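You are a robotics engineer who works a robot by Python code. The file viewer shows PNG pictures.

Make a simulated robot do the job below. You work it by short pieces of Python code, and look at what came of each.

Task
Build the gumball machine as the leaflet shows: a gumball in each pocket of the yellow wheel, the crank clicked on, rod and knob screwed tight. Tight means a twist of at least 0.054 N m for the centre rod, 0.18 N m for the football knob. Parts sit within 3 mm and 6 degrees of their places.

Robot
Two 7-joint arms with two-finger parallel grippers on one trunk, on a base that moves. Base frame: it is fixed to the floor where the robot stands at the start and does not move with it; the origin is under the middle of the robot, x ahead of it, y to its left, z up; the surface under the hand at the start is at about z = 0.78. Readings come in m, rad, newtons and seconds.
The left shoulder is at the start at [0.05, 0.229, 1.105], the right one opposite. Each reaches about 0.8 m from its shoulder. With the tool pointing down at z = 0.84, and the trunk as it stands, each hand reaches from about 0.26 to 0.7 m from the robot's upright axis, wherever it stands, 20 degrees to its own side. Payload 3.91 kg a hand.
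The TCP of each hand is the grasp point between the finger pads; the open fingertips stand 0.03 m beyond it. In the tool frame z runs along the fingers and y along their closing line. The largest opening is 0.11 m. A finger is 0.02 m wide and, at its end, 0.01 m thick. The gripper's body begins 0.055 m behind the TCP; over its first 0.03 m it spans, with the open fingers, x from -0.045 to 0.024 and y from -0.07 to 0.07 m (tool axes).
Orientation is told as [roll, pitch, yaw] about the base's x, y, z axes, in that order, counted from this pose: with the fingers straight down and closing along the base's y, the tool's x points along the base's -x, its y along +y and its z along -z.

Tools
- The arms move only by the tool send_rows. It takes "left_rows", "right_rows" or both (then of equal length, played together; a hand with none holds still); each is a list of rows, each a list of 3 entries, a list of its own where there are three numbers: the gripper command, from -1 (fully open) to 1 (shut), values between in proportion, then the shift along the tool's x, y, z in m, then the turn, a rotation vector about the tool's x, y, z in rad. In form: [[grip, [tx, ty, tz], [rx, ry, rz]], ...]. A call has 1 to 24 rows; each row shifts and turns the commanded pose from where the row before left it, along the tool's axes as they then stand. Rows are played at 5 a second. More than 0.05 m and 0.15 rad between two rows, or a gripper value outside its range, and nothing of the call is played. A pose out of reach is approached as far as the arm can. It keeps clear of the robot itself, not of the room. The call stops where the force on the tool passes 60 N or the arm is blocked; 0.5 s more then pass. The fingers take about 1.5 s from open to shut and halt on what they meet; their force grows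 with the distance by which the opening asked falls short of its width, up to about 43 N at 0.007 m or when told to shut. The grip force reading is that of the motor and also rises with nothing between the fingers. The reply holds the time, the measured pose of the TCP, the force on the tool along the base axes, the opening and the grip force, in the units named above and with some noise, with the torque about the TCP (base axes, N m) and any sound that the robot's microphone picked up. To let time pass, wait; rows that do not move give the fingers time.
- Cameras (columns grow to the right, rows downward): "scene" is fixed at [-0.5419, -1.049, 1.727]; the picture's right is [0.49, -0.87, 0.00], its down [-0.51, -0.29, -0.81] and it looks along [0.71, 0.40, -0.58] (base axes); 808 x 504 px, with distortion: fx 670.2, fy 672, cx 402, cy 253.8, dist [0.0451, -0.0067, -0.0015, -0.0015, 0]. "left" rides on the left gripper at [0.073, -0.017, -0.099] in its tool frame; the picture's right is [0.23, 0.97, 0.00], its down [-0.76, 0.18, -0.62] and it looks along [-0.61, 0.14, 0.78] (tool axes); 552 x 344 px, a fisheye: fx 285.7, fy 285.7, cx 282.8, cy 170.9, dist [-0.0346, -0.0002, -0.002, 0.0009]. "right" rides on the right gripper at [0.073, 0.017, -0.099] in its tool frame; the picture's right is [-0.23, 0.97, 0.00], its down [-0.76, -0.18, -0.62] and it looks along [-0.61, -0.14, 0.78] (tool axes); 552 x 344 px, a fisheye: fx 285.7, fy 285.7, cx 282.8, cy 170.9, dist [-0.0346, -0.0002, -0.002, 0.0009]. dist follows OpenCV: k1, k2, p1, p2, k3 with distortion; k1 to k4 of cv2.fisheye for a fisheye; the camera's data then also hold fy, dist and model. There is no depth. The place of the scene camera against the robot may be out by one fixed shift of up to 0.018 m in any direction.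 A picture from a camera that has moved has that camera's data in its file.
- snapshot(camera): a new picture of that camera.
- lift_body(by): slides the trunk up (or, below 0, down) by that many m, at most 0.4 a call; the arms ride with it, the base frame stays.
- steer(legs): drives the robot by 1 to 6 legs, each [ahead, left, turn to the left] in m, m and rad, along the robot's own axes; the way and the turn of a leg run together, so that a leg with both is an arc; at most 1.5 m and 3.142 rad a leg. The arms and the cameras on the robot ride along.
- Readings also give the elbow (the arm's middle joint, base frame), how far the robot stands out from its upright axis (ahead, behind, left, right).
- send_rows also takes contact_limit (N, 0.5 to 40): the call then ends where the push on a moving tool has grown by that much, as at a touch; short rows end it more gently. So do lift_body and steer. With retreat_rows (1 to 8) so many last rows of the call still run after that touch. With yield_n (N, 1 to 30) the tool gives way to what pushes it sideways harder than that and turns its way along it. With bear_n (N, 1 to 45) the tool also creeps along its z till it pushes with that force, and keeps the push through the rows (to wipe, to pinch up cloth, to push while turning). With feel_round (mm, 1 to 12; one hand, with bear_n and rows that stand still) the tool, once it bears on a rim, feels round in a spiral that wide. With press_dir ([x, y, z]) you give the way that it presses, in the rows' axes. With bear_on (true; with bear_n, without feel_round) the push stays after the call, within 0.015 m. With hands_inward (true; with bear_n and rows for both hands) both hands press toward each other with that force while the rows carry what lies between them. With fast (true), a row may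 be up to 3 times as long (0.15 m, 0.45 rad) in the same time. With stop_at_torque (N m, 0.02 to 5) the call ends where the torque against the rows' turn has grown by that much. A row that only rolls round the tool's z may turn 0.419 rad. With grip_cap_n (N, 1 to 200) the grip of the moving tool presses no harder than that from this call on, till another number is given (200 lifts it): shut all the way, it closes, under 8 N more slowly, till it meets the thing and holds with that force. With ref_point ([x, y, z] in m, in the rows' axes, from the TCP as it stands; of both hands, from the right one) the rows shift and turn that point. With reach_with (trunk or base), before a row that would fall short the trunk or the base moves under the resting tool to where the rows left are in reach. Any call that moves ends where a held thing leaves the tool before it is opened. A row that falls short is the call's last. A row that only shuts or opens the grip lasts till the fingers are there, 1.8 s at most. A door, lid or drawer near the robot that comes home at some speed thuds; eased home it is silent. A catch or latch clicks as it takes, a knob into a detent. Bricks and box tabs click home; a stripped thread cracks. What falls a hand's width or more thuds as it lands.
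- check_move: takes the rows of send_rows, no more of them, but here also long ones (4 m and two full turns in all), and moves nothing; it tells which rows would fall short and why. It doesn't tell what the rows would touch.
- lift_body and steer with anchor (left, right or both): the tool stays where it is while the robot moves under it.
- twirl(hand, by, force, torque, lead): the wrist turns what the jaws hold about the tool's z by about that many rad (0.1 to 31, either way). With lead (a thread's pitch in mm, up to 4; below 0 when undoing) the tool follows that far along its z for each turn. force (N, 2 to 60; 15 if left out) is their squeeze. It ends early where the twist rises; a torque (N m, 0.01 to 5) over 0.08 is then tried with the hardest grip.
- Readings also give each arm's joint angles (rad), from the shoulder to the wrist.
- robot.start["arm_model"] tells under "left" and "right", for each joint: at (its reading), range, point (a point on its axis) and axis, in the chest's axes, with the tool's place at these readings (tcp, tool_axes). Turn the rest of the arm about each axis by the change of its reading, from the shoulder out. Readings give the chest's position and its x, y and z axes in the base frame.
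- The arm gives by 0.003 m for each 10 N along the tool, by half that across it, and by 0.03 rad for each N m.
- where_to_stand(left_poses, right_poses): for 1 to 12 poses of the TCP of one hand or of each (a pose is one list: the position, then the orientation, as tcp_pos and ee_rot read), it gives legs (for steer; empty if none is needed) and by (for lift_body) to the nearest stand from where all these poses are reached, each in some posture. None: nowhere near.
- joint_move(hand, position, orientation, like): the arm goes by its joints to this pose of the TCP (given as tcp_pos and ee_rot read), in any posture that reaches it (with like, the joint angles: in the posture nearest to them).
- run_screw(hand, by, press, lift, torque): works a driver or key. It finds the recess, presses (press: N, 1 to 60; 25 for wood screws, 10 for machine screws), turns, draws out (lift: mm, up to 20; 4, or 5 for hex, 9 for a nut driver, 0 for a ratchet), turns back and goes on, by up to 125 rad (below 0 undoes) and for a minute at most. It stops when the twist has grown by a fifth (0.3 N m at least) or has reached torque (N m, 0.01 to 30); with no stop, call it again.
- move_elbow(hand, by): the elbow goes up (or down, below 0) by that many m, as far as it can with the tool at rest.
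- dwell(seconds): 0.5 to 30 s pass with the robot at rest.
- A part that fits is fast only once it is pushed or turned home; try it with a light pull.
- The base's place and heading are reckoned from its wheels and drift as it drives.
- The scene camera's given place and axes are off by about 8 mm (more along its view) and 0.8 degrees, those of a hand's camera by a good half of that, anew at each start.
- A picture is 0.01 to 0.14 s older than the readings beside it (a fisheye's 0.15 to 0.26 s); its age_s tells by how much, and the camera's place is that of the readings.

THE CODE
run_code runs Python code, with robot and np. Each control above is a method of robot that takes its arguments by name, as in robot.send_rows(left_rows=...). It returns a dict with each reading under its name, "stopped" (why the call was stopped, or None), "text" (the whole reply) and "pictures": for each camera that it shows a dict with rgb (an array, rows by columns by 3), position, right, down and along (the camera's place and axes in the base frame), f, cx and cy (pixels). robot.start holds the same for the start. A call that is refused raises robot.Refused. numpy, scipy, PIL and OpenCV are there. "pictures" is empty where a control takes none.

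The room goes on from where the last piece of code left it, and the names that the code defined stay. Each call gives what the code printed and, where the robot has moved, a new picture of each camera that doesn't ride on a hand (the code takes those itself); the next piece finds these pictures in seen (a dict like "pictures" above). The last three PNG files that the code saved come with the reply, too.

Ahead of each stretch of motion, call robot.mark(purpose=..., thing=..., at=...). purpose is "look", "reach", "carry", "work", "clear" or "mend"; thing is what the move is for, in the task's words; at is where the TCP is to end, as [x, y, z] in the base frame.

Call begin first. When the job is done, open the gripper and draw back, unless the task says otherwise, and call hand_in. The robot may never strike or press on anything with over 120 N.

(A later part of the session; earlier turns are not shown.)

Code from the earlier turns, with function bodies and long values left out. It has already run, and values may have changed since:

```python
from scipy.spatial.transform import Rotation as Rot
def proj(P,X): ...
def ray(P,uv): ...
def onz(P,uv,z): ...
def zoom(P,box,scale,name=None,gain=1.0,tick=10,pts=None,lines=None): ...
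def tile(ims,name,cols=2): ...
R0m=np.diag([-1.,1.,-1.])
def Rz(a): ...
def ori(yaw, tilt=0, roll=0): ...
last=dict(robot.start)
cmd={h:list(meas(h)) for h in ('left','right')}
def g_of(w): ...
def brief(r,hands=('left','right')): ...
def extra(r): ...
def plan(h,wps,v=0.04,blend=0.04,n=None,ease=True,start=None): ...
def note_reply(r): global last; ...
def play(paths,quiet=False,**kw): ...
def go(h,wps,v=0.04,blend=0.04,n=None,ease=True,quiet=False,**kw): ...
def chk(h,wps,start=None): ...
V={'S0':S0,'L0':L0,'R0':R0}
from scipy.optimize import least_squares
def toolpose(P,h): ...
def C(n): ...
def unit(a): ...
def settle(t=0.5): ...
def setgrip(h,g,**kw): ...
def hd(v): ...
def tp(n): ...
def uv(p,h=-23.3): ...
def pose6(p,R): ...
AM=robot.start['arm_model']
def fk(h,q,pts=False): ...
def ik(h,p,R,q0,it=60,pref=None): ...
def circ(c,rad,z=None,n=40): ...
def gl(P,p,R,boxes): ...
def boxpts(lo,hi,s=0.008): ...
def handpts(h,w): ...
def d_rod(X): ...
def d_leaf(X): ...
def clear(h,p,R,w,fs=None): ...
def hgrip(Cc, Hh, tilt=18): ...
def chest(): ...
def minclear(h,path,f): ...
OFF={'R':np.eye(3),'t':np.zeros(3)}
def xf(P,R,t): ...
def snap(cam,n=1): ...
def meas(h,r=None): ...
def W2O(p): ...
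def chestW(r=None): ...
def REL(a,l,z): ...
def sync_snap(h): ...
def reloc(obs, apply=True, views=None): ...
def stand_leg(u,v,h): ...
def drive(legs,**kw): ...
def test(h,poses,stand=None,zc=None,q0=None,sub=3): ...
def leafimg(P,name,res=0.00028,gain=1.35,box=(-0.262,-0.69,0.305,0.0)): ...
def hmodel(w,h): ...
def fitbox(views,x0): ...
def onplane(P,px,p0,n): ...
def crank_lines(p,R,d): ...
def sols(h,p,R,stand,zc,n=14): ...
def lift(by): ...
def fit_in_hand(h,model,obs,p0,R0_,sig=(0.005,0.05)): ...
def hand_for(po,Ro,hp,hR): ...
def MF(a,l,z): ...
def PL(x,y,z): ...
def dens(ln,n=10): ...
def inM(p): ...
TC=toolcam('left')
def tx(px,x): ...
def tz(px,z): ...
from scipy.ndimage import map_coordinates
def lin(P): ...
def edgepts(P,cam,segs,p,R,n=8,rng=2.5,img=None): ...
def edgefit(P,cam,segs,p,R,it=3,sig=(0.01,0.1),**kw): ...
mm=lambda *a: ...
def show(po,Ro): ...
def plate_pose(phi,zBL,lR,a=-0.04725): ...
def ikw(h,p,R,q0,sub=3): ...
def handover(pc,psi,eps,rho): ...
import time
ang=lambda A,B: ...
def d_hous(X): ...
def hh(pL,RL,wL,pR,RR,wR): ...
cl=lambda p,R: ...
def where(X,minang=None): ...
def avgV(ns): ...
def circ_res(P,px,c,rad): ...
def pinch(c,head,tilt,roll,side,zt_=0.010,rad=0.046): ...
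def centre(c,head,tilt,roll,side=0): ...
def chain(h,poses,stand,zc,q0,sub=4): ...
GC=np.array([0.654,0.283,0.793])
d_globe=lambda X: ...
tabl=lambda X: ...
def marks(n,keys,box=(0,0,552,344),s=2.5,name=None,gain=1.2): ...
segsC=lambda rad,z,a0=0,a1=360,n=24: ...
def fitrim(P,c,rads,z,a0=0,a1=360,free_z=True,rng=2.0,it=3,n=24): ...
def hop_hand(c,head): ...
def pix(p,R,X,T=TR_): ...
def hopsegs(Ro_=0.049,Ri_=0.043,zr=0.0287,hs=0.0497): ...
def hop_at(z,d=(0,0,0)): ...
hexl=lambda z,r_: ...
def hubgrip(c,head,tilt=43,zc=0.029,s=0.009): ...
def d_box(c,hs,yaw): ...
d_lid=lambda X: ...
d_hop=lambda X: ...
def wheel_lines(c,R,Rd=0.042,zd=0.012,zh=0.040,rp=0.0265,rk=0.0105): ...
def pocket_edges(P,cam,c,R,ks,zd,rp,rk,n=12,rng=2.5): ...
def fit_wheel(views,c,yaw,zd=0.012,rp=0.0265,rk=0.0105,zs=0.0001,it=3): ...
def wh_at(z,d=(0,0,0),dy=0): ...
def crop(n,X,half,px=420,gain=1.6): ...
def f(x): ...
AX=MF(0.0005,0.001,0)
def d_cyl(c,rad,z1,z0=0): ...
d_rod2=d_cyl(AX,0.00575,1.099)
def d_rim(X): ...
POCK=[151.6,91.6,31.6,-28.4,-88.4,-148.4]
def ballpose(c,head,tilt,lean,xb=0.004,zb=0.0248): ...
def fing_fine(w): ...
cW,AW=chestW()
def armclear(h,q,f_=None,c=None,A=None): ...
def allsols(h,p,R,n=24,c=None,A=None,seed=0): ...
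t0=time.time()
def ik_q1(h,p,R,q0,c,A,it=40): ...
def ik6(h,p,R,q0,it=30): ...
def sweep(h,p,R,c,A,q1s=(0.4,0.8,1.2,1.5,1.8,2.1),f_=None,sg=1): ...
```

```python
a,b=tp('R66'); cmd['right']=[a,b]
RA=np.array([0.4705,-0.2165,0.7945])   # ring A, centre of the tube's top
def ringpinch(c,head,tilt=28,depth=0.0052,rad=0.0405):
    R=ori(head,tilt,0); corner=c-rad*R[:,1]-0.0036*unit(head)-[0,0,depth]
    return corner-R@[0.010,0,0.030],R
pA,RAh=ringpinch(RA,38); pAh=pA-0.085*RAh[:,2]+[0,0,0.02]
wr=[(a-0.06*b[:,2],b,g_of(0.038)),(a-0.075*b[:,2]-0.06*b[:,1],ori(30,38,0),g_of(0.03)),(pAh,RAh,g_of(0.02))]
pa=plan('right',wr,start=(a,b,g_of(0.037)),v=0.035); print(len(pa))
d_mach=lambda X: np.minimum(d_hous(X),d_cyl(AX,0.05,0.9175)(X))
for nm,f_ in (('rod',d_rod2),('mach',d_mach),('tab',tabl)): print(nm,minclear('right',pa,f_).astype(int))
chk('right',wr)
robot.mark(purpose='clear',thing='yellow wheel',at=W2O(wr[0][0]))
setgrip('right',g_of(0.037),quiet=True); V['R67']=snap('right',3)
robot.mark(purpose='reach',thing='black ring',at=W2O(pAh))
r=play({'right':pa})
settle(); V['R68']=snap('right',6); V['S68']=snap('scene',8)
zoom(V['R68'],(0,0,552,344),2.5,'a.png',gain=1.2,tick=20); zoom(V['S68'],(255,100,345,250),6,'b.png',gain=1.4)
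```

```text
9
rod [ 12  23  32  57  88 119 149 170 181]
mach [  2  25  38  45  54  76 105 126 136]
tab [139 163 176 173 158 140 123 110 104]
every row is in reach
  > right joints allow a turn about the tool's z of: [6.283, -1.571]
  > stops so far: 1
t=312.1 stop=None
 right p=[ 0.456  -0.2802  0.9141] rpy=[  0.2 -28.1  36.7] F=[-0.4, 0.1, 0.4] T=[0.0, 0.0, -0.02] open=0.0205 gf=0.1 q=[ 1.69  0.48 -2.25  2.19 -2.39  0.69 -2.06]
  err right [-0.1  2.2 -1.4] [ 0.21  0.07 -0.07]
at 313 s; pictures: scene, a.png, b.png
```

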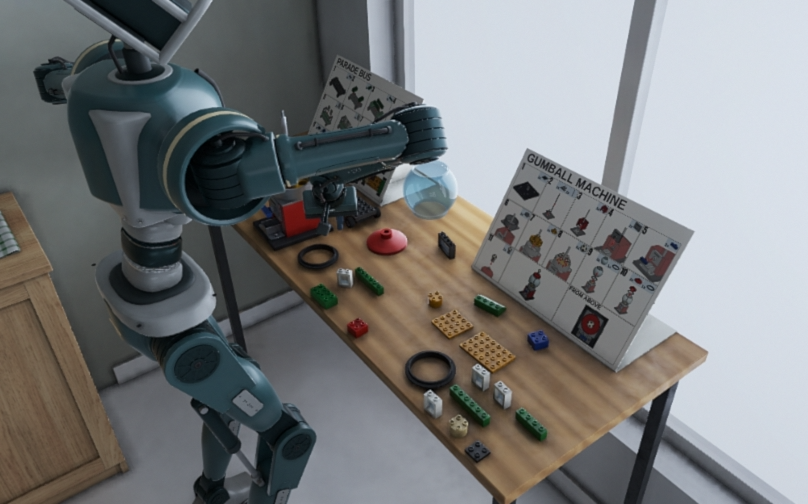

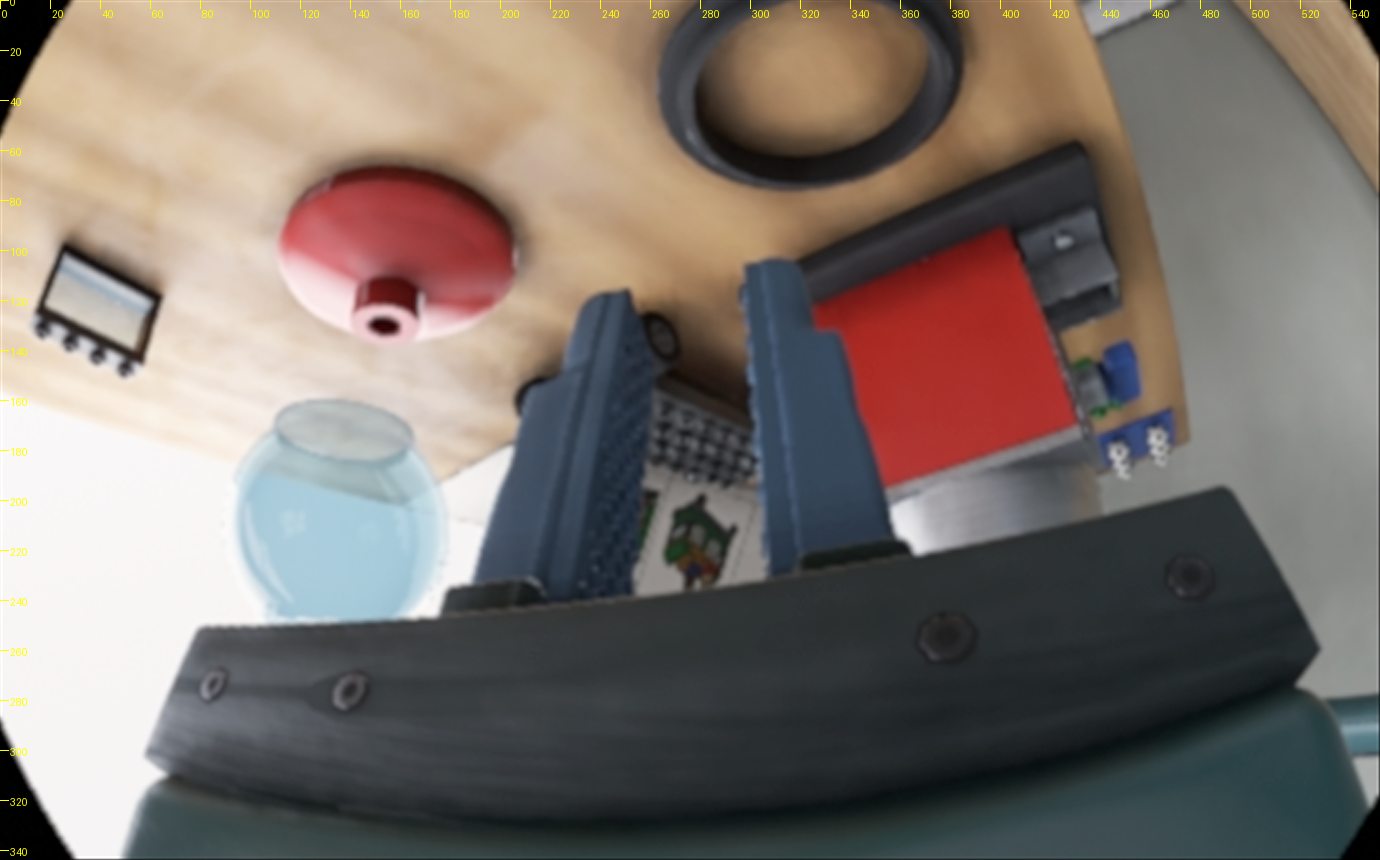

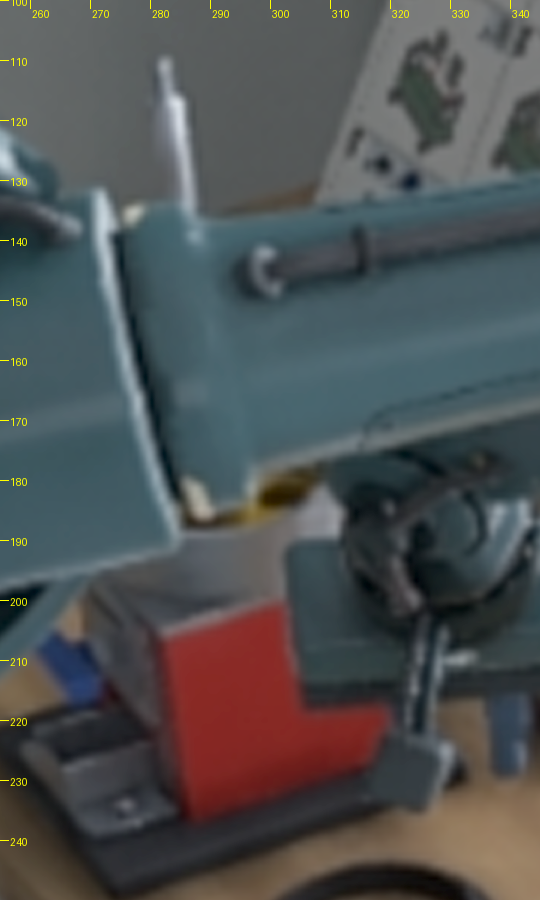

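```python
V['L68']=snap('left',6)
robot.mark(purpose='reach',thing='gumball',at=W2O(cmd['left'][0]))
r=robot.steer(legs=[[0,0,float(np.radians(16))]],anchor='both'); note_reply(r); extra(r); brief(r); settle()
cW,AW=chestW(); print('stand',uv(cW)[0],hd(AW[:,0]),last['left_elbow'])
V['L69']=snap('left',6); V['R69']=snap('right',6)
for h,n0,n1 in (('left','L68','L69'),('right','R68','R69')):
    a0,b0=tp(n0); a1,b1=tp(n1); print(h,np.round((a1-a0)*1000,1),np.round(np.degrees(Rot.from_matrix(b1@b0.T).as_rotvec()),2))
marks('L69',['g1','g2','g4','g5','g6','knob','cNL','pinL'],name='a.png'); marks('R69',['lid','pinR','s1','s2'],name='b.png')
```

```text
> stops so far: 1
  > cut short: leg 1
t=314.1 stop=None
 left p=[0.6532 0.3061 0.9234] rpy=[ -0.3 -27.7 -80.6] F=[0.0, 0.1, 0.7] T=[0.0, -0.02, -0.04] open=0.0502 gf=0.1 q=[-0.54  1.5   0.17  1.31  2.13 -1.16 -1.6 ]
 right p=[ 0.4562 -0.2803  0.9145] rpy=[  0.2 -28.2  37. ] F=[0.3, 0.0, 0.4] T=[-0.04, 0.0, 0.02] open=0.0205 gf=0.0 q=[ 1.68  0.59 -2.26  2.26 -2.45  0.74 -2.01]
stand [ 0.1793 -0.0547  1.2255] -16.203512186933715 [0.3604, 0.3789, 1.1996]
left [0.9 0.2 0.1] [0.03 0.19 0.28]
right [-0.5  1.   0.3] [-0.01 -0.08  0.13]
at 315 s; pictures: scene, a.png, b.png
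```

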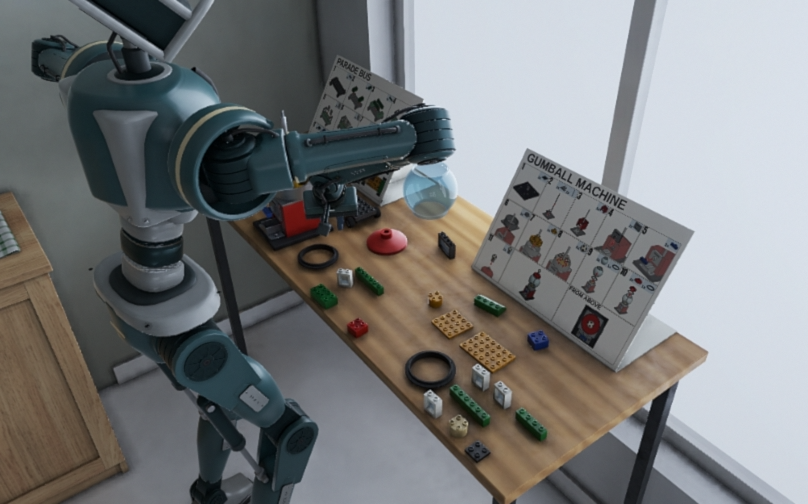

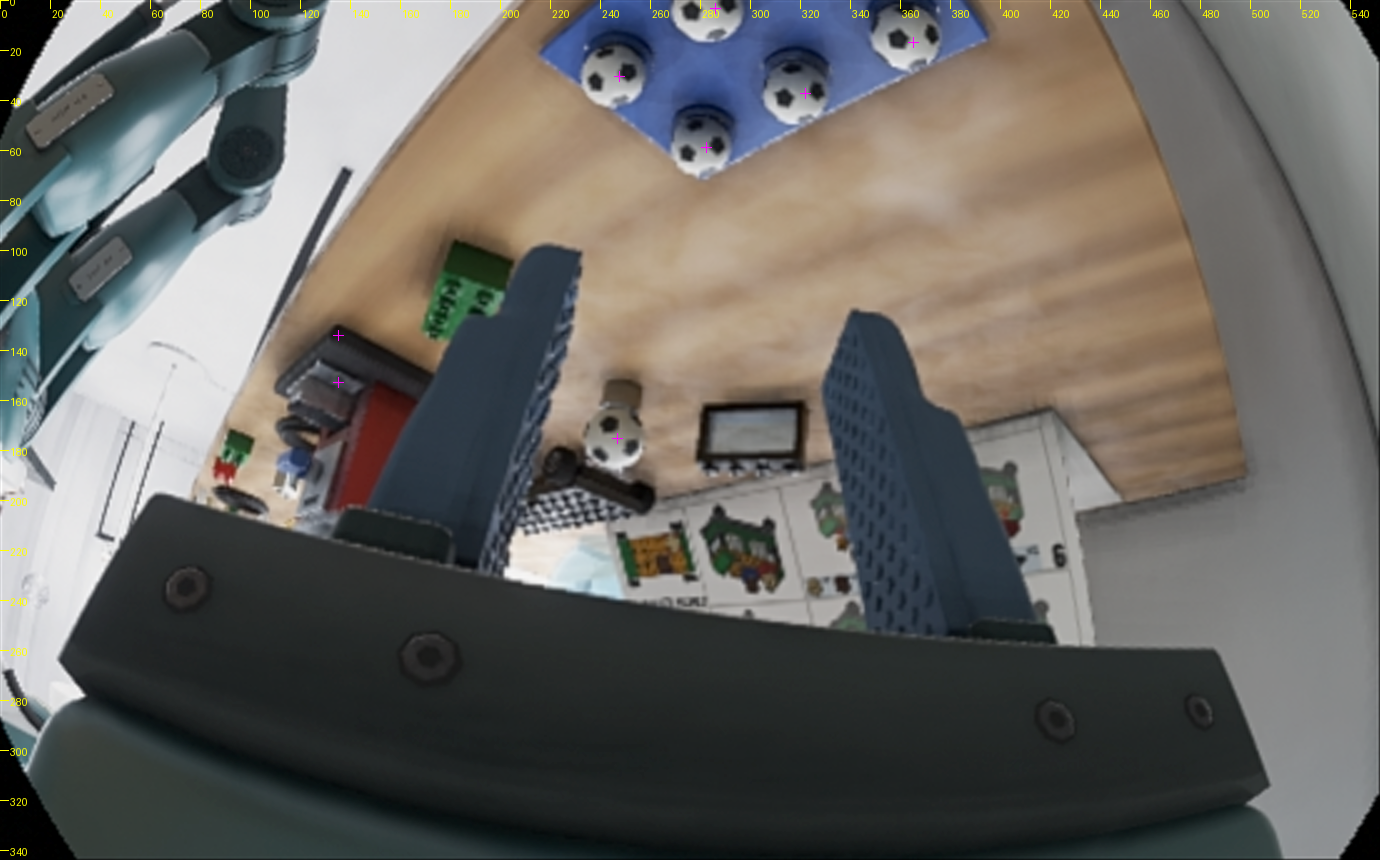

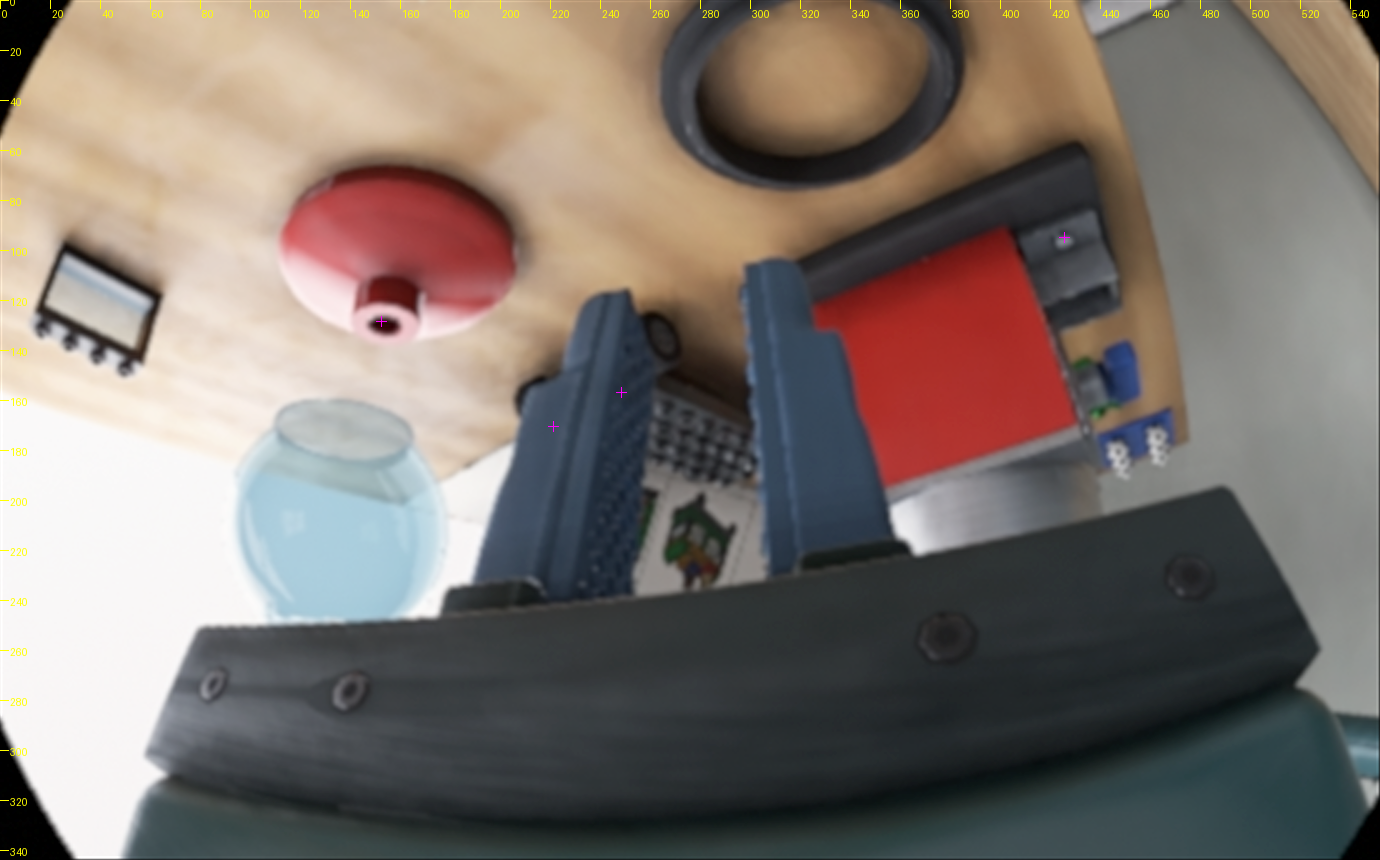

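```python
def R2rpy(R): return [float(x) for x in Rot.from_matrix(R@R0m.T).as_euler('xyz')]
print(R2rpy(OFF['R'].T@meas('left')[1]),last['left_ee_rot'])
P=C('L69'); G=dict(zip(('g1','g4','g5','g6','g2'),onz(P,[(245.7,30),(280.7,59),(318.5,36.5),(362,14.5),(283,2)],0.793))); G['g3']=G['g2']+G['g6']-G['g5']; print({k:np.round(v,4) for k,v in G.items()})
pg,Rg=ballpose(G['g4'],-86,14,0); ph_=pg-0.075*Rg[:,2]
q,e=ik6('left',AW.T@(ph_-cW),AW.T@Rg,[1.0,1.2,-1.3,1.4,1.9,-1.2,-1.5]); print(np.round(q,2),e,ph_)
robot.mark(purpose='reach',thing='gumball',at=W2O(pg))
r=robot.joint_move(hand='left',position=W2O(ph_),orientation=R2rpy(OFF['R'].T@Rg),like=[float(x) for x in q]); note_reply(r); extra(r); brief(r)
cmd['left']=[ph_,Rg]
if not r['stopped']:
    r=robot.steer(legs=[[0,0,float(np.radians(11))]],anchor='both'); note_reply(r); extra(r); brief(r); settle()
cW,AW=chestW(); print('stand',uv(cW)[0],hd(AW[:,0]),last['left_elbow'])
V['L70']=snap('left',6); V['R70']=snap('right',6)
P=C('L70'); zoom(P,(0,0,552,344),2.5,'a.png',gain=1.2,tick=20,pts=proj(P,list(G.values())))
for h,n1 in (('left','L70'),('right','R70')):
    a1,b1=tp(n1); print(h,np.round((a1-cmd[h][0])*1000,1),np.round(np.degrees(Rot.from_matrix(b1@cmd[h][1].T).as_rotvec()),2))
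```

```text
[-0.0050000000000001155, -0.48399999999999976, -1.407] [-0.005, -0.484, -1.407]
{'g1': array([0.6167, 0.2638, 0.793 ]), 'g4': array([0.6532, 0.2459, 0.793 ]), 'g5': array([0.6695, 0.2831, 0.793 ]), 'g6': array([0.6863, 0.3186, 0.793 ]), 'g2': array([0.633 , 0.3006, 0.793 ]), 'g3': array([0.6498, 0.3361, 0.793 ])}
[ 1.    1.48 -1.43  1.47  1.82 -1.07 -1.34] 1.8526307770474747e-06 [0.6517 0.2661 0.8908]
  > stops so far: 1
t=317.8 stop=None
 left p=[0.6608 0.2589 0.8907] rpy=[  0.1 -14.  -86.9] F=[-0.6, 0.4, -0.1] T=[0.01, 0.0, 0.0] open=0.0502 gf=0.1 q=[ 0.79  1.47 -1.21  1.47  1.8  -1.08 -1.34]
 right p=[ 0.4562 -0.2801  0.9143] rpy=[  0.2 -28.1  36.8] F=[-1.0, -0.4, -0.2] T=[-0.02, 0.01, 0.01] open=0.0205 gf=0.1 q=[ 1.67  0.58 -2.26  2.25 -2.46  0.74 -2.01]
  > stops so far: 1
t=320.1 stop=None
 left p=[0.6595 0.261  0.8901] rpy=[ -0.1 -14.1 -86.7] F=[0.0, -0.6, -0.4] T=[-0.04, 0.03, -0.01] open=0.0502 gf=0.0 q=[ 0.94  1.13 -1.16  1.31  1.61 -1.27 -1.32]
 right p=[ 0.4561 -0.2806  0.9141] rpy=[  0.2 -28.4  36.9] F=[-0.2, 0.5, 0.0] T=[0.02, -0.02, -0.01] open=0.0205 gf=0.0 q=[ 1.64  0.84 -2.31  2.39 -2.61  0.84 -1.92]
stand [ 0.18   -0.0565  1.2276] -5.050432090242937 [0.3747, 0.3615, 1.1466]
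left [-1.6  3.6 -0.5] [-0.12 -0.    0.23]
right [-0.6  2.3 -2.5] [ 0.26 -0.06  0.26]
at 321 s; pictures: scene, a.png
```

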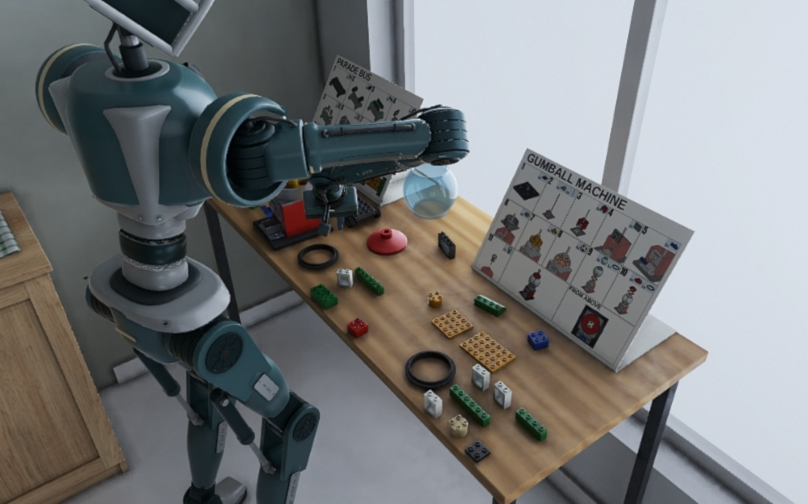

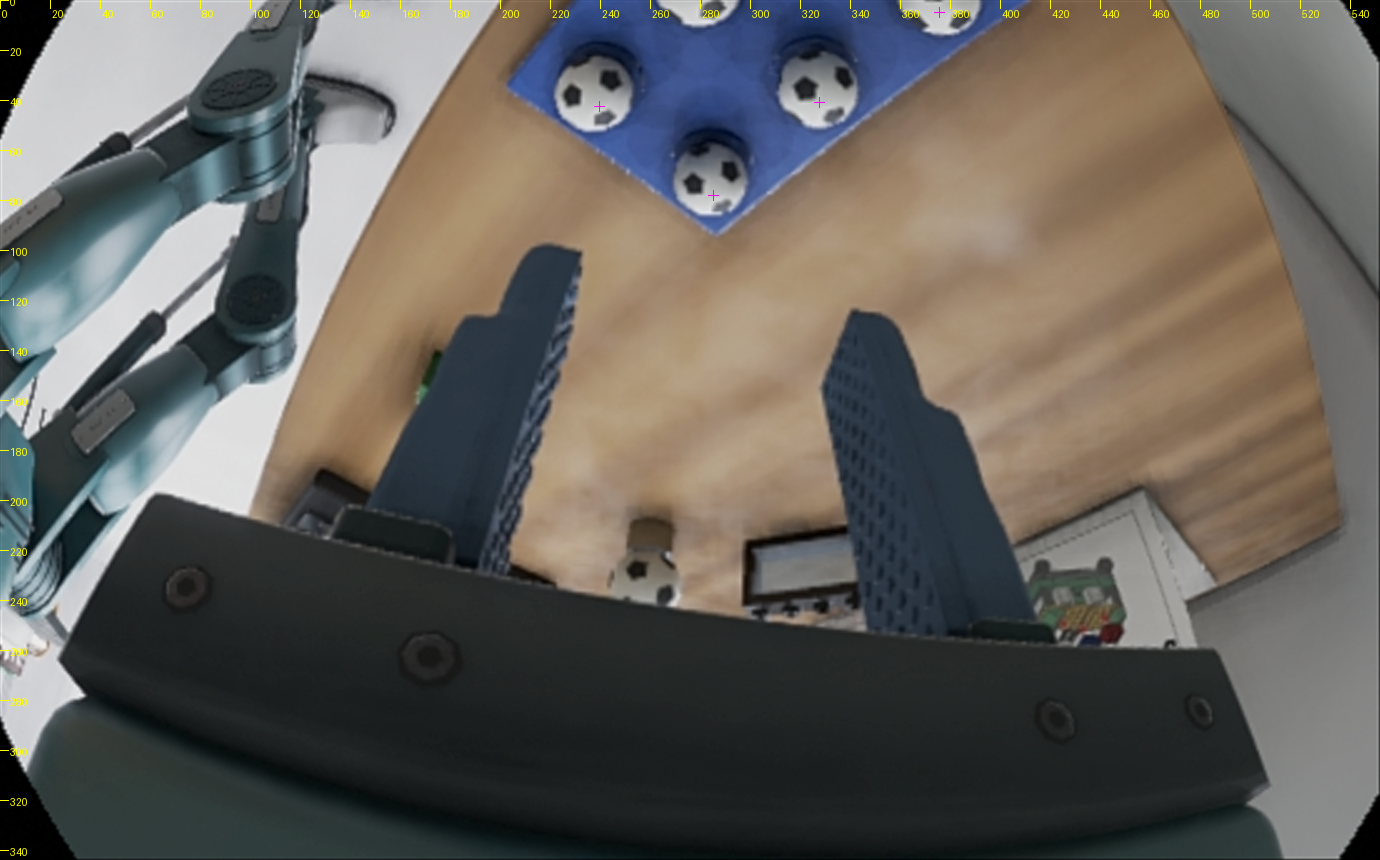

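```python
def findball(P,cam,X,rad=0.00975,srch=9):
    im=P['rgb'].astype(float); blue=(im[...,2]-im[...,0])/(im.sum(2)/3+20)
    q=proj(cam,X)[0]; d=np.linalg.norm(X-cam['position']); rp=rad/d*cam['f']
    best=None
    t=np.radians(np.arange(0,360,10)); U=np.c_[np.cos(t),np.sin(t)]
    samp=lambda xy: map_coordinates(blue,[xy[:,1],xy[:,0]],order=1,mode='nearest')
    for dx in range(-srch,srch+1):
        for dy in range(-srch,srch+1):
            c=q+[dx,dy]; sc=np.mean(np.clip(samp(c+U*(rp+2)),-0.1,0.5)-np.clip(samp(c+U*(rp-2)),-0.1,0.5))
            if best is None or sc>best[0]: best=(sc,c)
    c=best[1]; E=[]
    for u in U:
        s_=np.arange(rp-4,rp+4,0.25); xy=c+np.outer(s_,u)
        if xy[:,1].min()<1: continue
        pr=samp(xy)
        if pr[-1]-pr[0]>0.3:
            mid=(pr[-4:].mean()+pr[:4].mean())/2; k=np.argmax(pr>mid); E.append(xy[k])
    D=ray(cam,np.array(E))
    s=least_squares(lambda x: (np.arccos(D@ray(cam,x[:2])[0])-x[2])*cam['f'],[c[0],c[1],rad/d],loss='soft_l1',f_scale=0.5)
    return s.x[:2],s.x[2],len(E)
P=C('L70'); G0=dict(G)
for k in ('g1','g4','g5'):
    q,al,n=findball(P,P,G[k]); X=onz(P,q,0.793)[0]; print(k,np.round(q,1),n,np.round(X,4),np.round((X-G[k])*1000,1),'dia',round(2000*np.sin(al)*np.linalg.norm(X-P['position']),1))
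    q0,al0,n0=findball(C('L69'),C('L69'),G[k]); X0=onz(C('L69'),q0,0.793)[0]; print('   L69',np.round(X0,4),'dia',round(2000*np.sin(al0)*np.linalg.norm(X0-C('L69')['position']),1))
tile([marks(n,['lid','pinR'],box=(120,70,470,160),s=4) for n in ('R69','R70')],'a.png',cols=1)
```

```text
g1 [237.6  37.3] 32 [0.6145 0.2674 0.793 ] [-2.2  3.6  0. ] dia 20.7
   L69 [0.6162 0.2639 0.793 ] dia 20.6
g4 [284.   71.7] 30 [0.6506 0.2507 0.793 ] [-2.6  4.8  0. ] dia 20.4
   L69 [0.6513 0.2501 0.793 ] dia 19.8
g5 [327.2  35.7] 36 [0.6676 0.2866 0.793 ] [-2.   3.5  0. ] dia 20.4
   L69 [0.6693 0.2827 0.793 ] dia 20.6
at 321 s; pictures: a.png
```

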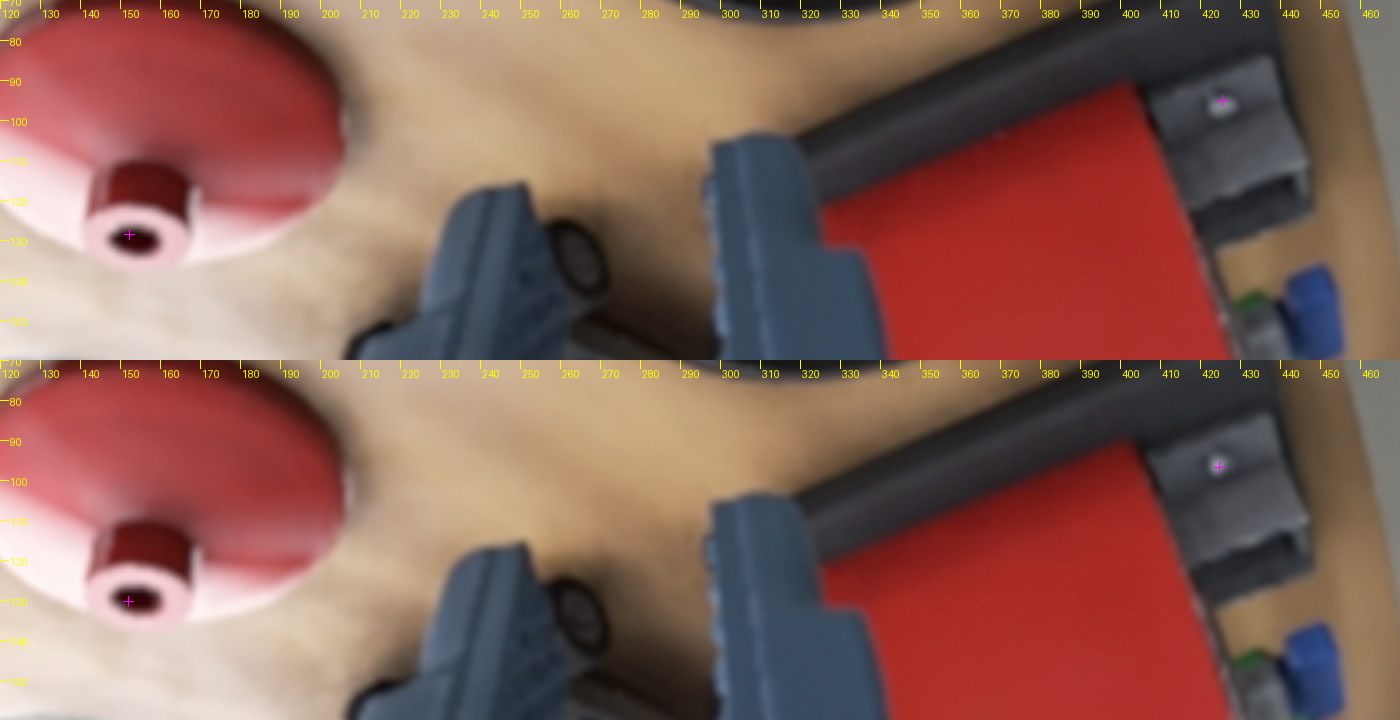

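```python
for k in G: G[k]=G0[k]+[-0.0022,0.0038,0]
G['g4']=np.array([0.6507,0.2505,0.793])
cmd['left'][0]=tp('L70')[0]
pg,Rg=ballpose(G['g4'],-86,14,0,xb=0.0035,zb=0.0255)
r=go('left',[(pg-0.02*Rg[:,2],Rg,g_of(0.033))],v=0.03,quiet=True)
r=play({'left':[(pg-d*Rg[:,2],Rg,g_of(0.032)) for d in (0.012,0.005,0)]},contact_limit=4); settle()
V['L71']=snap('left',6); a,b=tp('L71'); print(np.round((a-pg)*1000,1))
Xb=b.T@(G['g4']-a); print('pred in tool',np.round(Xb*1000,1))
q,al,n=findball(V['L71'],TC,Xb); print(q,n,'by size',np.round((TC['position']+ray(TC,q)[0]*0.0102/np.sin(al))*1000,1))
zoom(V['L71'],(220,60,350,170),9,'a.png',gain=1.3,pts=proj(TC,[Xb]))
```

```text
> left joints allow a turn about the tool's z of: [1.571, -4.363]
  > stops so far: 1
t=322.8 stop=None
 left p=[0.6599 0.243  0.8186] rpy=[ -0.1 -14.1 -86.7] F=[-0.1, -0.4, 0.6] T=[-0.02, 0.0, -0.01] open=0.0321 gf=0.0 q=[ 0.84  1.02 -1.18  1.19  1.57 -1.14 -1.36]
  err left [ 0.3 -2.5  0. ] [-0.1   0.1   0.32]
[-0.4 -1.7 -0.9]
pred in tool [ 4.9  0.6 24.2]
[-48.3103  36.3393] 6 by size [ 65.1 -25.  -82.6]
at 323 s; pictures: scene, a.png
```

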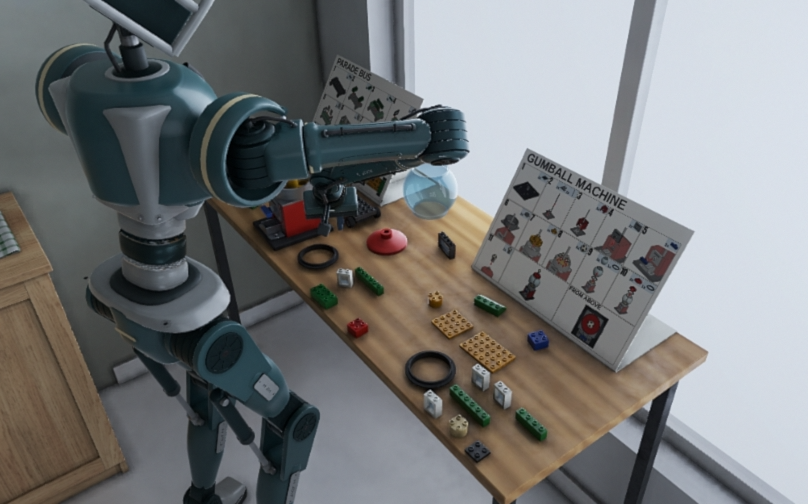

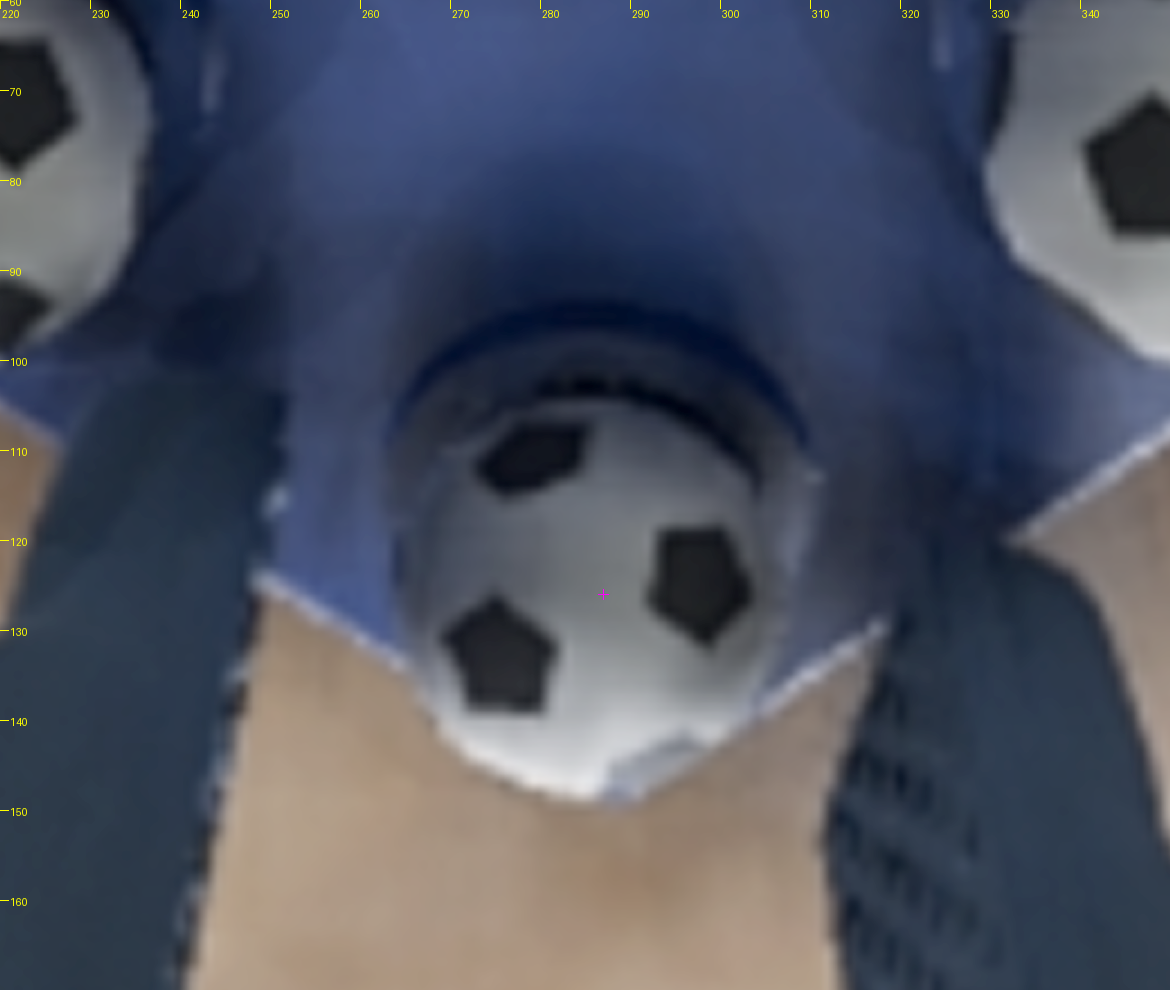

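```python
r=setgrip('left',1,grip_cap_n=12)
bP=mm(4.7,0.0,24.2)
def ball_at(c,head,tilt=26): R=ori(head,tilt,0); return np.array(c)-R@bP,R
AXL=AX+[-0.001,0.002,0]
def pocket(ph,z,ax=None): return (AXL if ax is None else ax)+0.0275*unit(ph)+[0,0,z]
l0=cmd['left'][0]
wl=[(l0+[0,0,0.06],Rg,1),ball_at(pocket(91.6,0.975)+0.06*unit(80),-88.4)+(1,),ball_at(pocket(91.6,0.948),-88.4)+(1,)]
pa=plan('left',wl,v=0.04,blend=0.04); print(len(pa),minclear('left',pa,d_rod2),minclear('left',pa,d_mach))
robot.mark(purpose='carry',thing='gumball',at=W2O(ball_at(pocket(91.6,0.921),-88.4)[0]))
r=play({'left':pa}); settle()
V['L72']=snap('left',8); P=C('L72'); a,b=tp('L72'); print('ball',inM(a+b@bP),np.round((a-cmd['left'][0])*1000,1))
WY0=151.8
zoom(P,(170,0,400,190),6,'a.png',gain=1.3,lines=[proj(P,circ(AXL+[0,0,0.9175],r_)) for r_ in (0.043,0.049)]+[proj(P,l) for l in wheel_lines(AXL+[0,0,0.889],Rz(WY0),zd=0.011,zh=0.0385,rp=0.0275,rk=0.0108)[2:]])
```

```text
> left joints allow a turn about the tool's z of: [1.571, -4.363]
  > stops so far: 1
t=324.6 stop=None
 left p=[0.6599 0.2429 0.8186] rpy=[ -0.1 -14.1 -86.7] F=[0.1, 0.0, -0.2] T=[0.0, -0.02, 0.0] open=0.0187 gf=8.2 q=[ 0.84  1.02 -1.18  1.19  1.57 -1.14 -1.36]
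  err left [ 0.3 -2.6  0. ] [-0.1   0.1   0.32]
12 [313. 307. 278. 245. 213. 181. 148. 115.  81.  44.  20.   8.] [264. 262. 238. 205. 171. 139. 107.  79.  62.  43.  28.  23.]
  > left joints allow a turn about the tool's z of: [2.618, -3.665]
  > stops so far: 1
t=327.5 stop=None
 left p=[ 0.5612 -0.0594  0.9718] rpy=[  0.1 -26.1 -89. ] F=[-0.4, -0.2, -0.7] T=[0.04, -0.01, 0.02] open=0.0187 gf=8.1 q=[ 1.01  0.83 -1.19  2.02  1.38 -1.25 -0.37]
  err left [ 3.4 -2.  -0. ] [-0.13 -0.06  0.48]
ball [-0.0119  0.0253  0.9487] [ 2.4 -2.2  0.7]
at 328 s; pictures: scene, a.png
```

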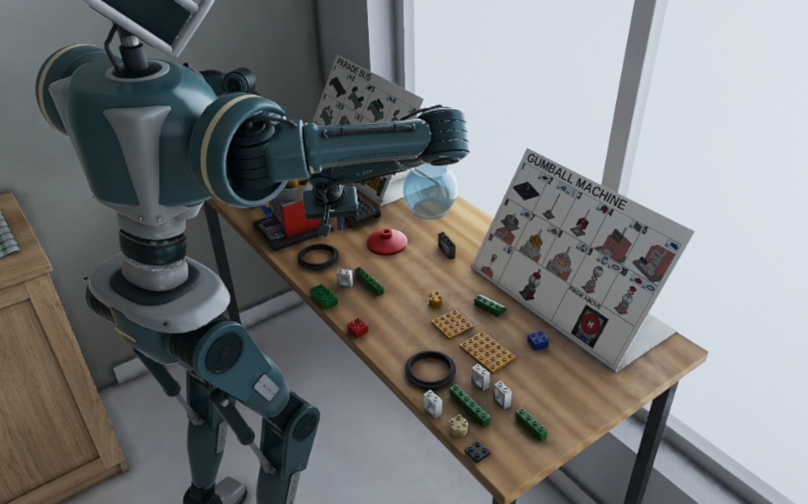

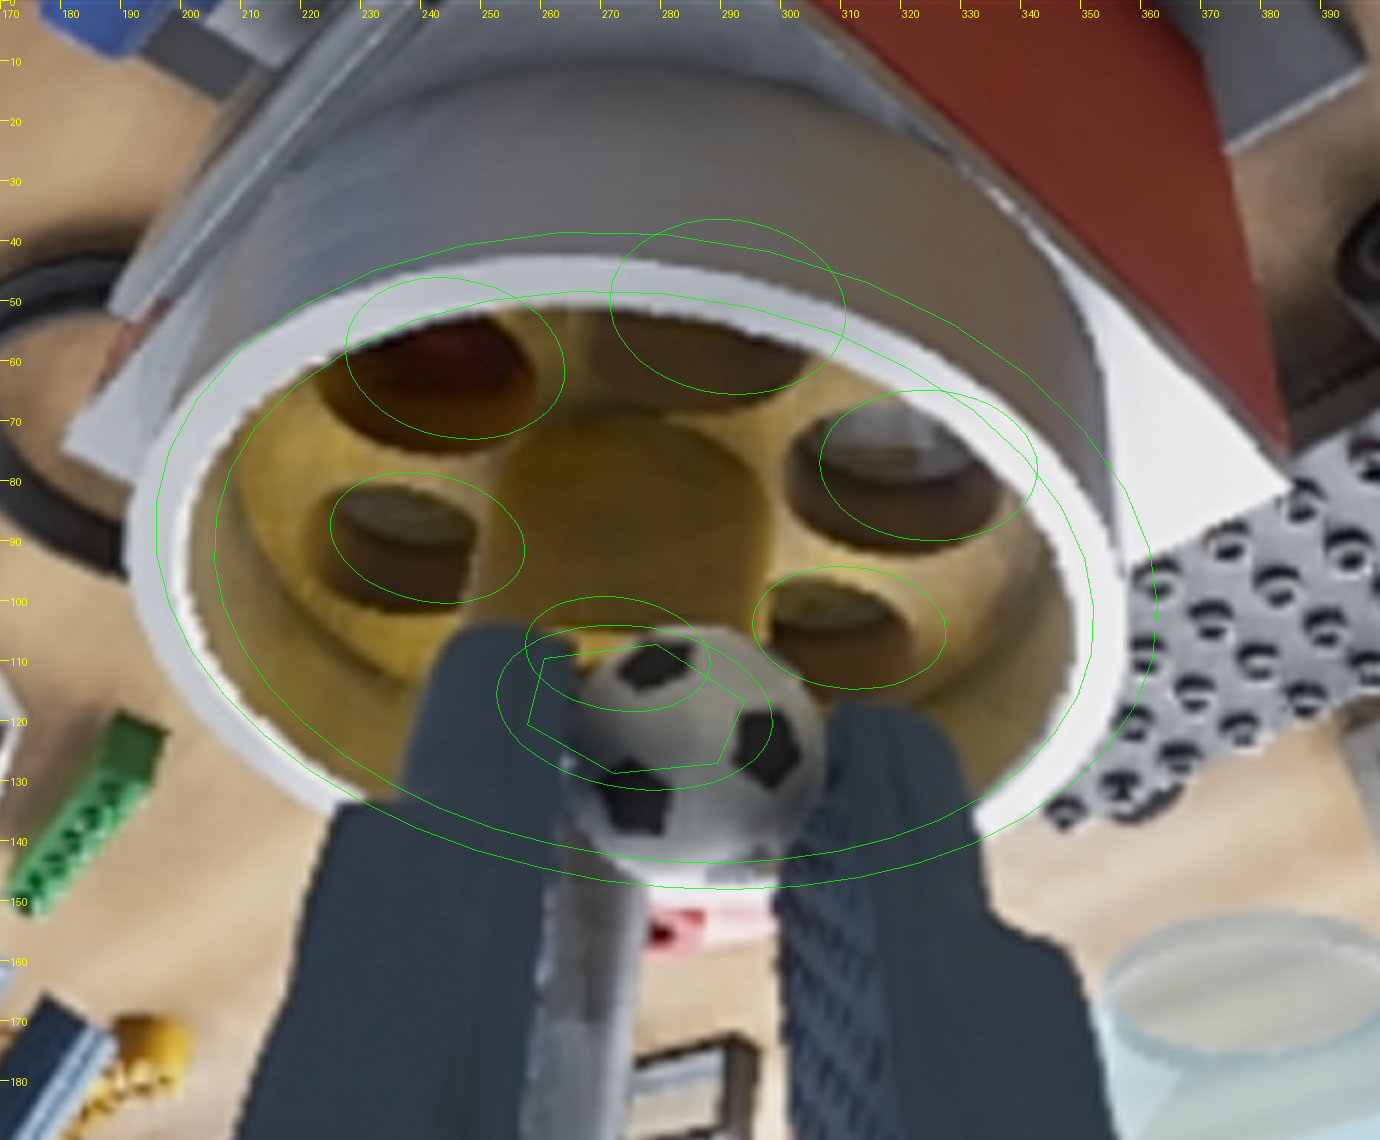

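```python
def hidden_L(px):
    x,y=px[:,0],px[:,1]; return (y>100)&(x>232-(y-100)*0.45)&(x<333+np.maximum(y-150,0)*0.8)|(y<3)|(y>225)
def rimfit(P,c0,zr=0.9175,rads=(0.0432,0.049),srch=0.007,hidden=hidden_L,zs=0.001):
    g=P['rgb'].astype(float); t=np.radians(np.arange(0,360,6)); U=np.c_[np.cos(t),np.sin(t),0*t]
    samp=lambda xy: np.stack([map_coordinates(g[...,c],[xy[:,1],xy[:,0]],order=1,mode='nearest') for c in range(3)],1)
    best=None
    for dx in np.arange(-srch,srch+1e-6,0.001):
        for dy in np.arange(-srch,srch+1e-6,0.001):
            c=np.array([c0[0]+dx,c0[1]+dy,zr]); sc=0
            for r_ in rads:
                q1=proj(P,c+U*(r_-0.001)); q2=proj(P,c+U*(r_+0.001)); ok=~hidden(q1)
                sc+=np.minimum(np.linalg.norm(samp(q1)-samp(q2),axis=1),60)[ok].mean()
            if best is None or sc>best[0]: best=(sc,c)
    c=best[1]
    for it in range(2):
        E=[]
        for r_ in rads:
            e=edgepts(P,P,segsC(r_,0,0,360,48),c,np.eye(3),n=1,rng=2.0); Q=np.array([q[1] for q in e]); Q=Q[np.isfinite(Q).all(1)]; E.append(Q[~hidden(Q)])
        s=least_squares(lambda x: np.r_[np.concatenate([circ_res(P,Q,x,r_)/0.6 for Q,r_ in zip(E,rads)]),(x[2]-zr)/zs],c,x_scale=0.001,loss='soft_l1'); c=s.x
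    return c,round(np.median(abs(s.fun))*0.6,2)
P=C('L72')
for zs in (0.0001,0.002): c,e=rimfit(P,AXL,zs=zs); print(np.round(c,4),np.round(inM(c),4),e)
x=fit_wheel({'L72':[1,4]},np.r_[c[:2],0.889],WY0,zd=0.011,rp=0.0275,rk=0.0108,zs=0.002)
zoom(P,(170,0,400,190),6,'a.png',gain=1.3,lines=[proj(P,circ(c,r_)) for r_ in (0.0432,0.049)]+[proj(P,l) for l in wheel_lines(c-[0,0,0.0285],Rz(WY0),zd=0.011,zh=0.0385,rp=0.0275,rk=0.0108)[4:]])
```

```text
[ 0.5532 -0.0869  0.9191] [-0.0025 -0.0001  0.9191] 0.55
[ 0.5532 -0.0866  0.9194] [-0.0027  0.0001  0.9194] 0.58
c [ 0.5521 -0.0888] yaw 150.81 zd,rp,rk [11.  27.8 10.9] res 0.54
at 328 s; pictures: a.png
```

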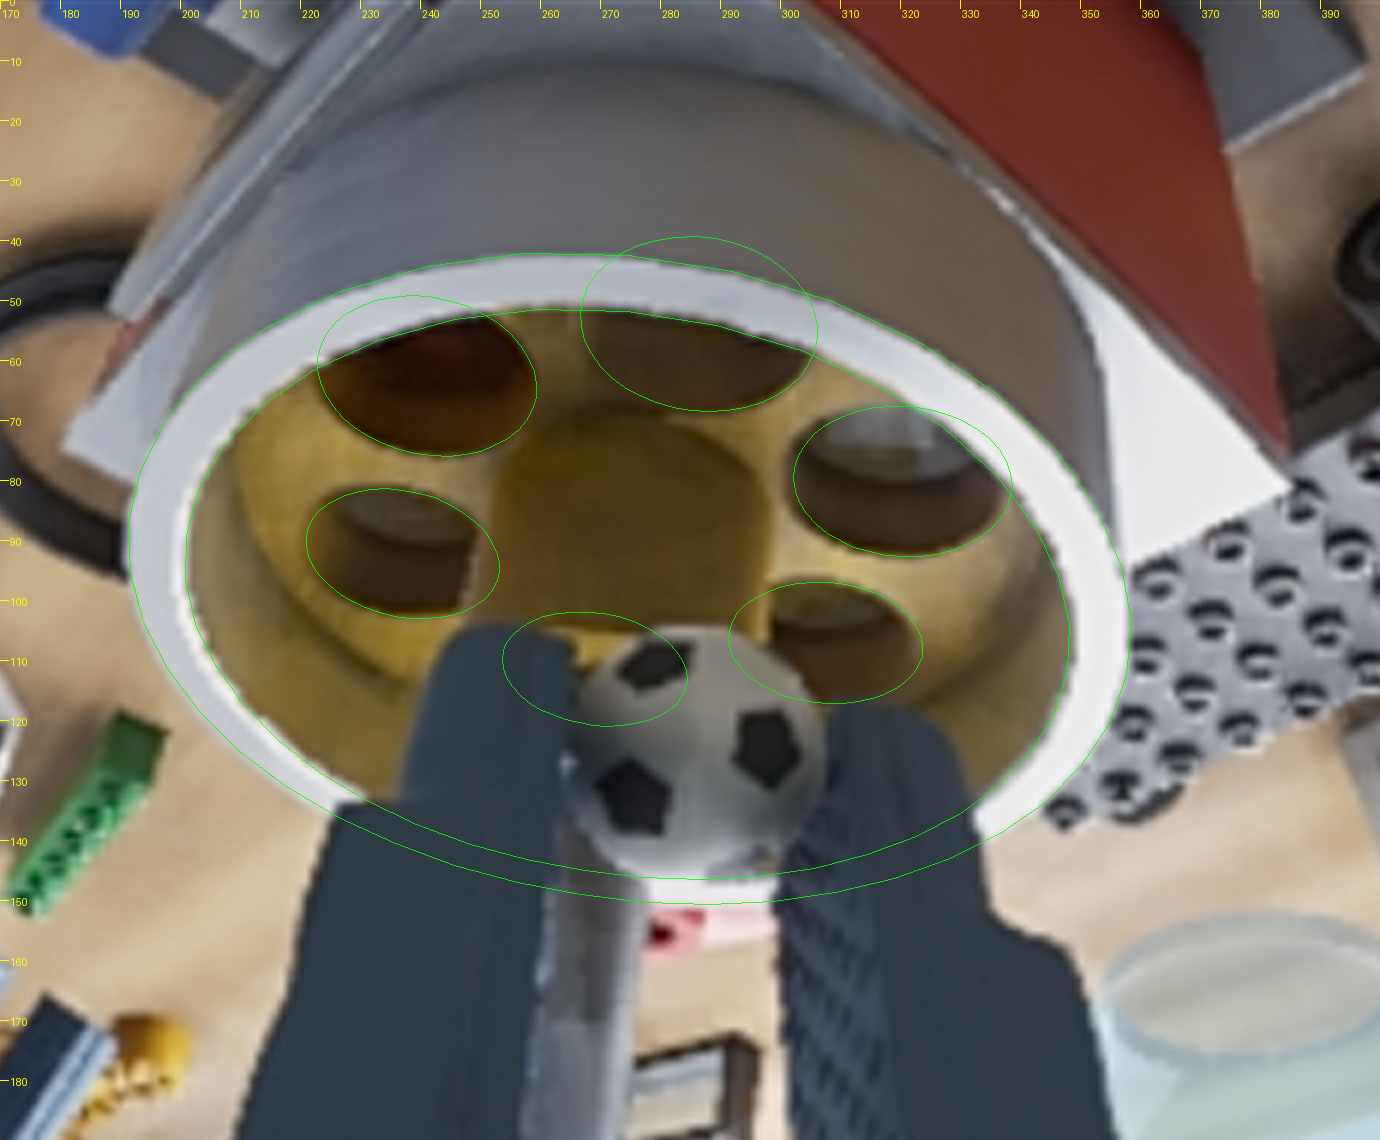

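```python
AXL=np.array([0.553,-0.0876,0]); WY0=151.3
def drop(ph,head,ax,z=0.9225,tilt=26,view=None):
    a,b=tp(view); cmd['left'][0]=a
    p1,R1=ball_at(pocket(ph,z,ax),head,tilt); z0=(a+b@bP)[2]
    n=max(3,int(np.ceil((z0-z)/0.0065)))
    path=[(p1+[0,0,(z0-z)*(1-s_)]+(a-p1)*[1,1,0]*max(0,1-2.2*s_),R1,1) for s_ in np.linspace(0,1,n+1)[1:]]
    r=play({'left':path},contact_limit=3,quiet=True)
    a,b=toolpose(snap('left',3),'left'); e=a+b@bP-pocket(ph,z,ax); print('ball error',np.round(e*1000,1),r['stopped'])
    return r,e
r,e=drop(91.3,-88.4,AXL,view='L72')
if not r['stopped'] and np.linalg.norm(e[:2])<0.0035:
    robot.mark(purpose='clear',thing='gumball',at=W2O(cmd['left'][0]))
    r=setgrip('left',g_of(0.026))
settle(); V['L73']=snap('left',4); zoom(V['L73'],(170,20,400,210),5,'a.png',gain=1.3)
```

```text
ball error [0.8 0.3 0.8] None
  > left joints allow a turn about the tool's z of: [2.618, -3.84]
  > stops so far: 1
t=330.0 stop=None
 left p=[ 0.5548 -0.0607  0.9461] rpy=[  0.1 -26.1 -89.2] F=[0.8, -0.9, -0.2] T=[0.02, 0.01, 0.04] open=0.0258 gf=0.1 q=[ 0.96  0.83 -1.22  2.01  1.32 -1.21 -0.38]
  err left [-0.7 -1.2 -0.2] [-0.13 -0.06  0.36]
at 331 s; pictures: scene, a.png
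```

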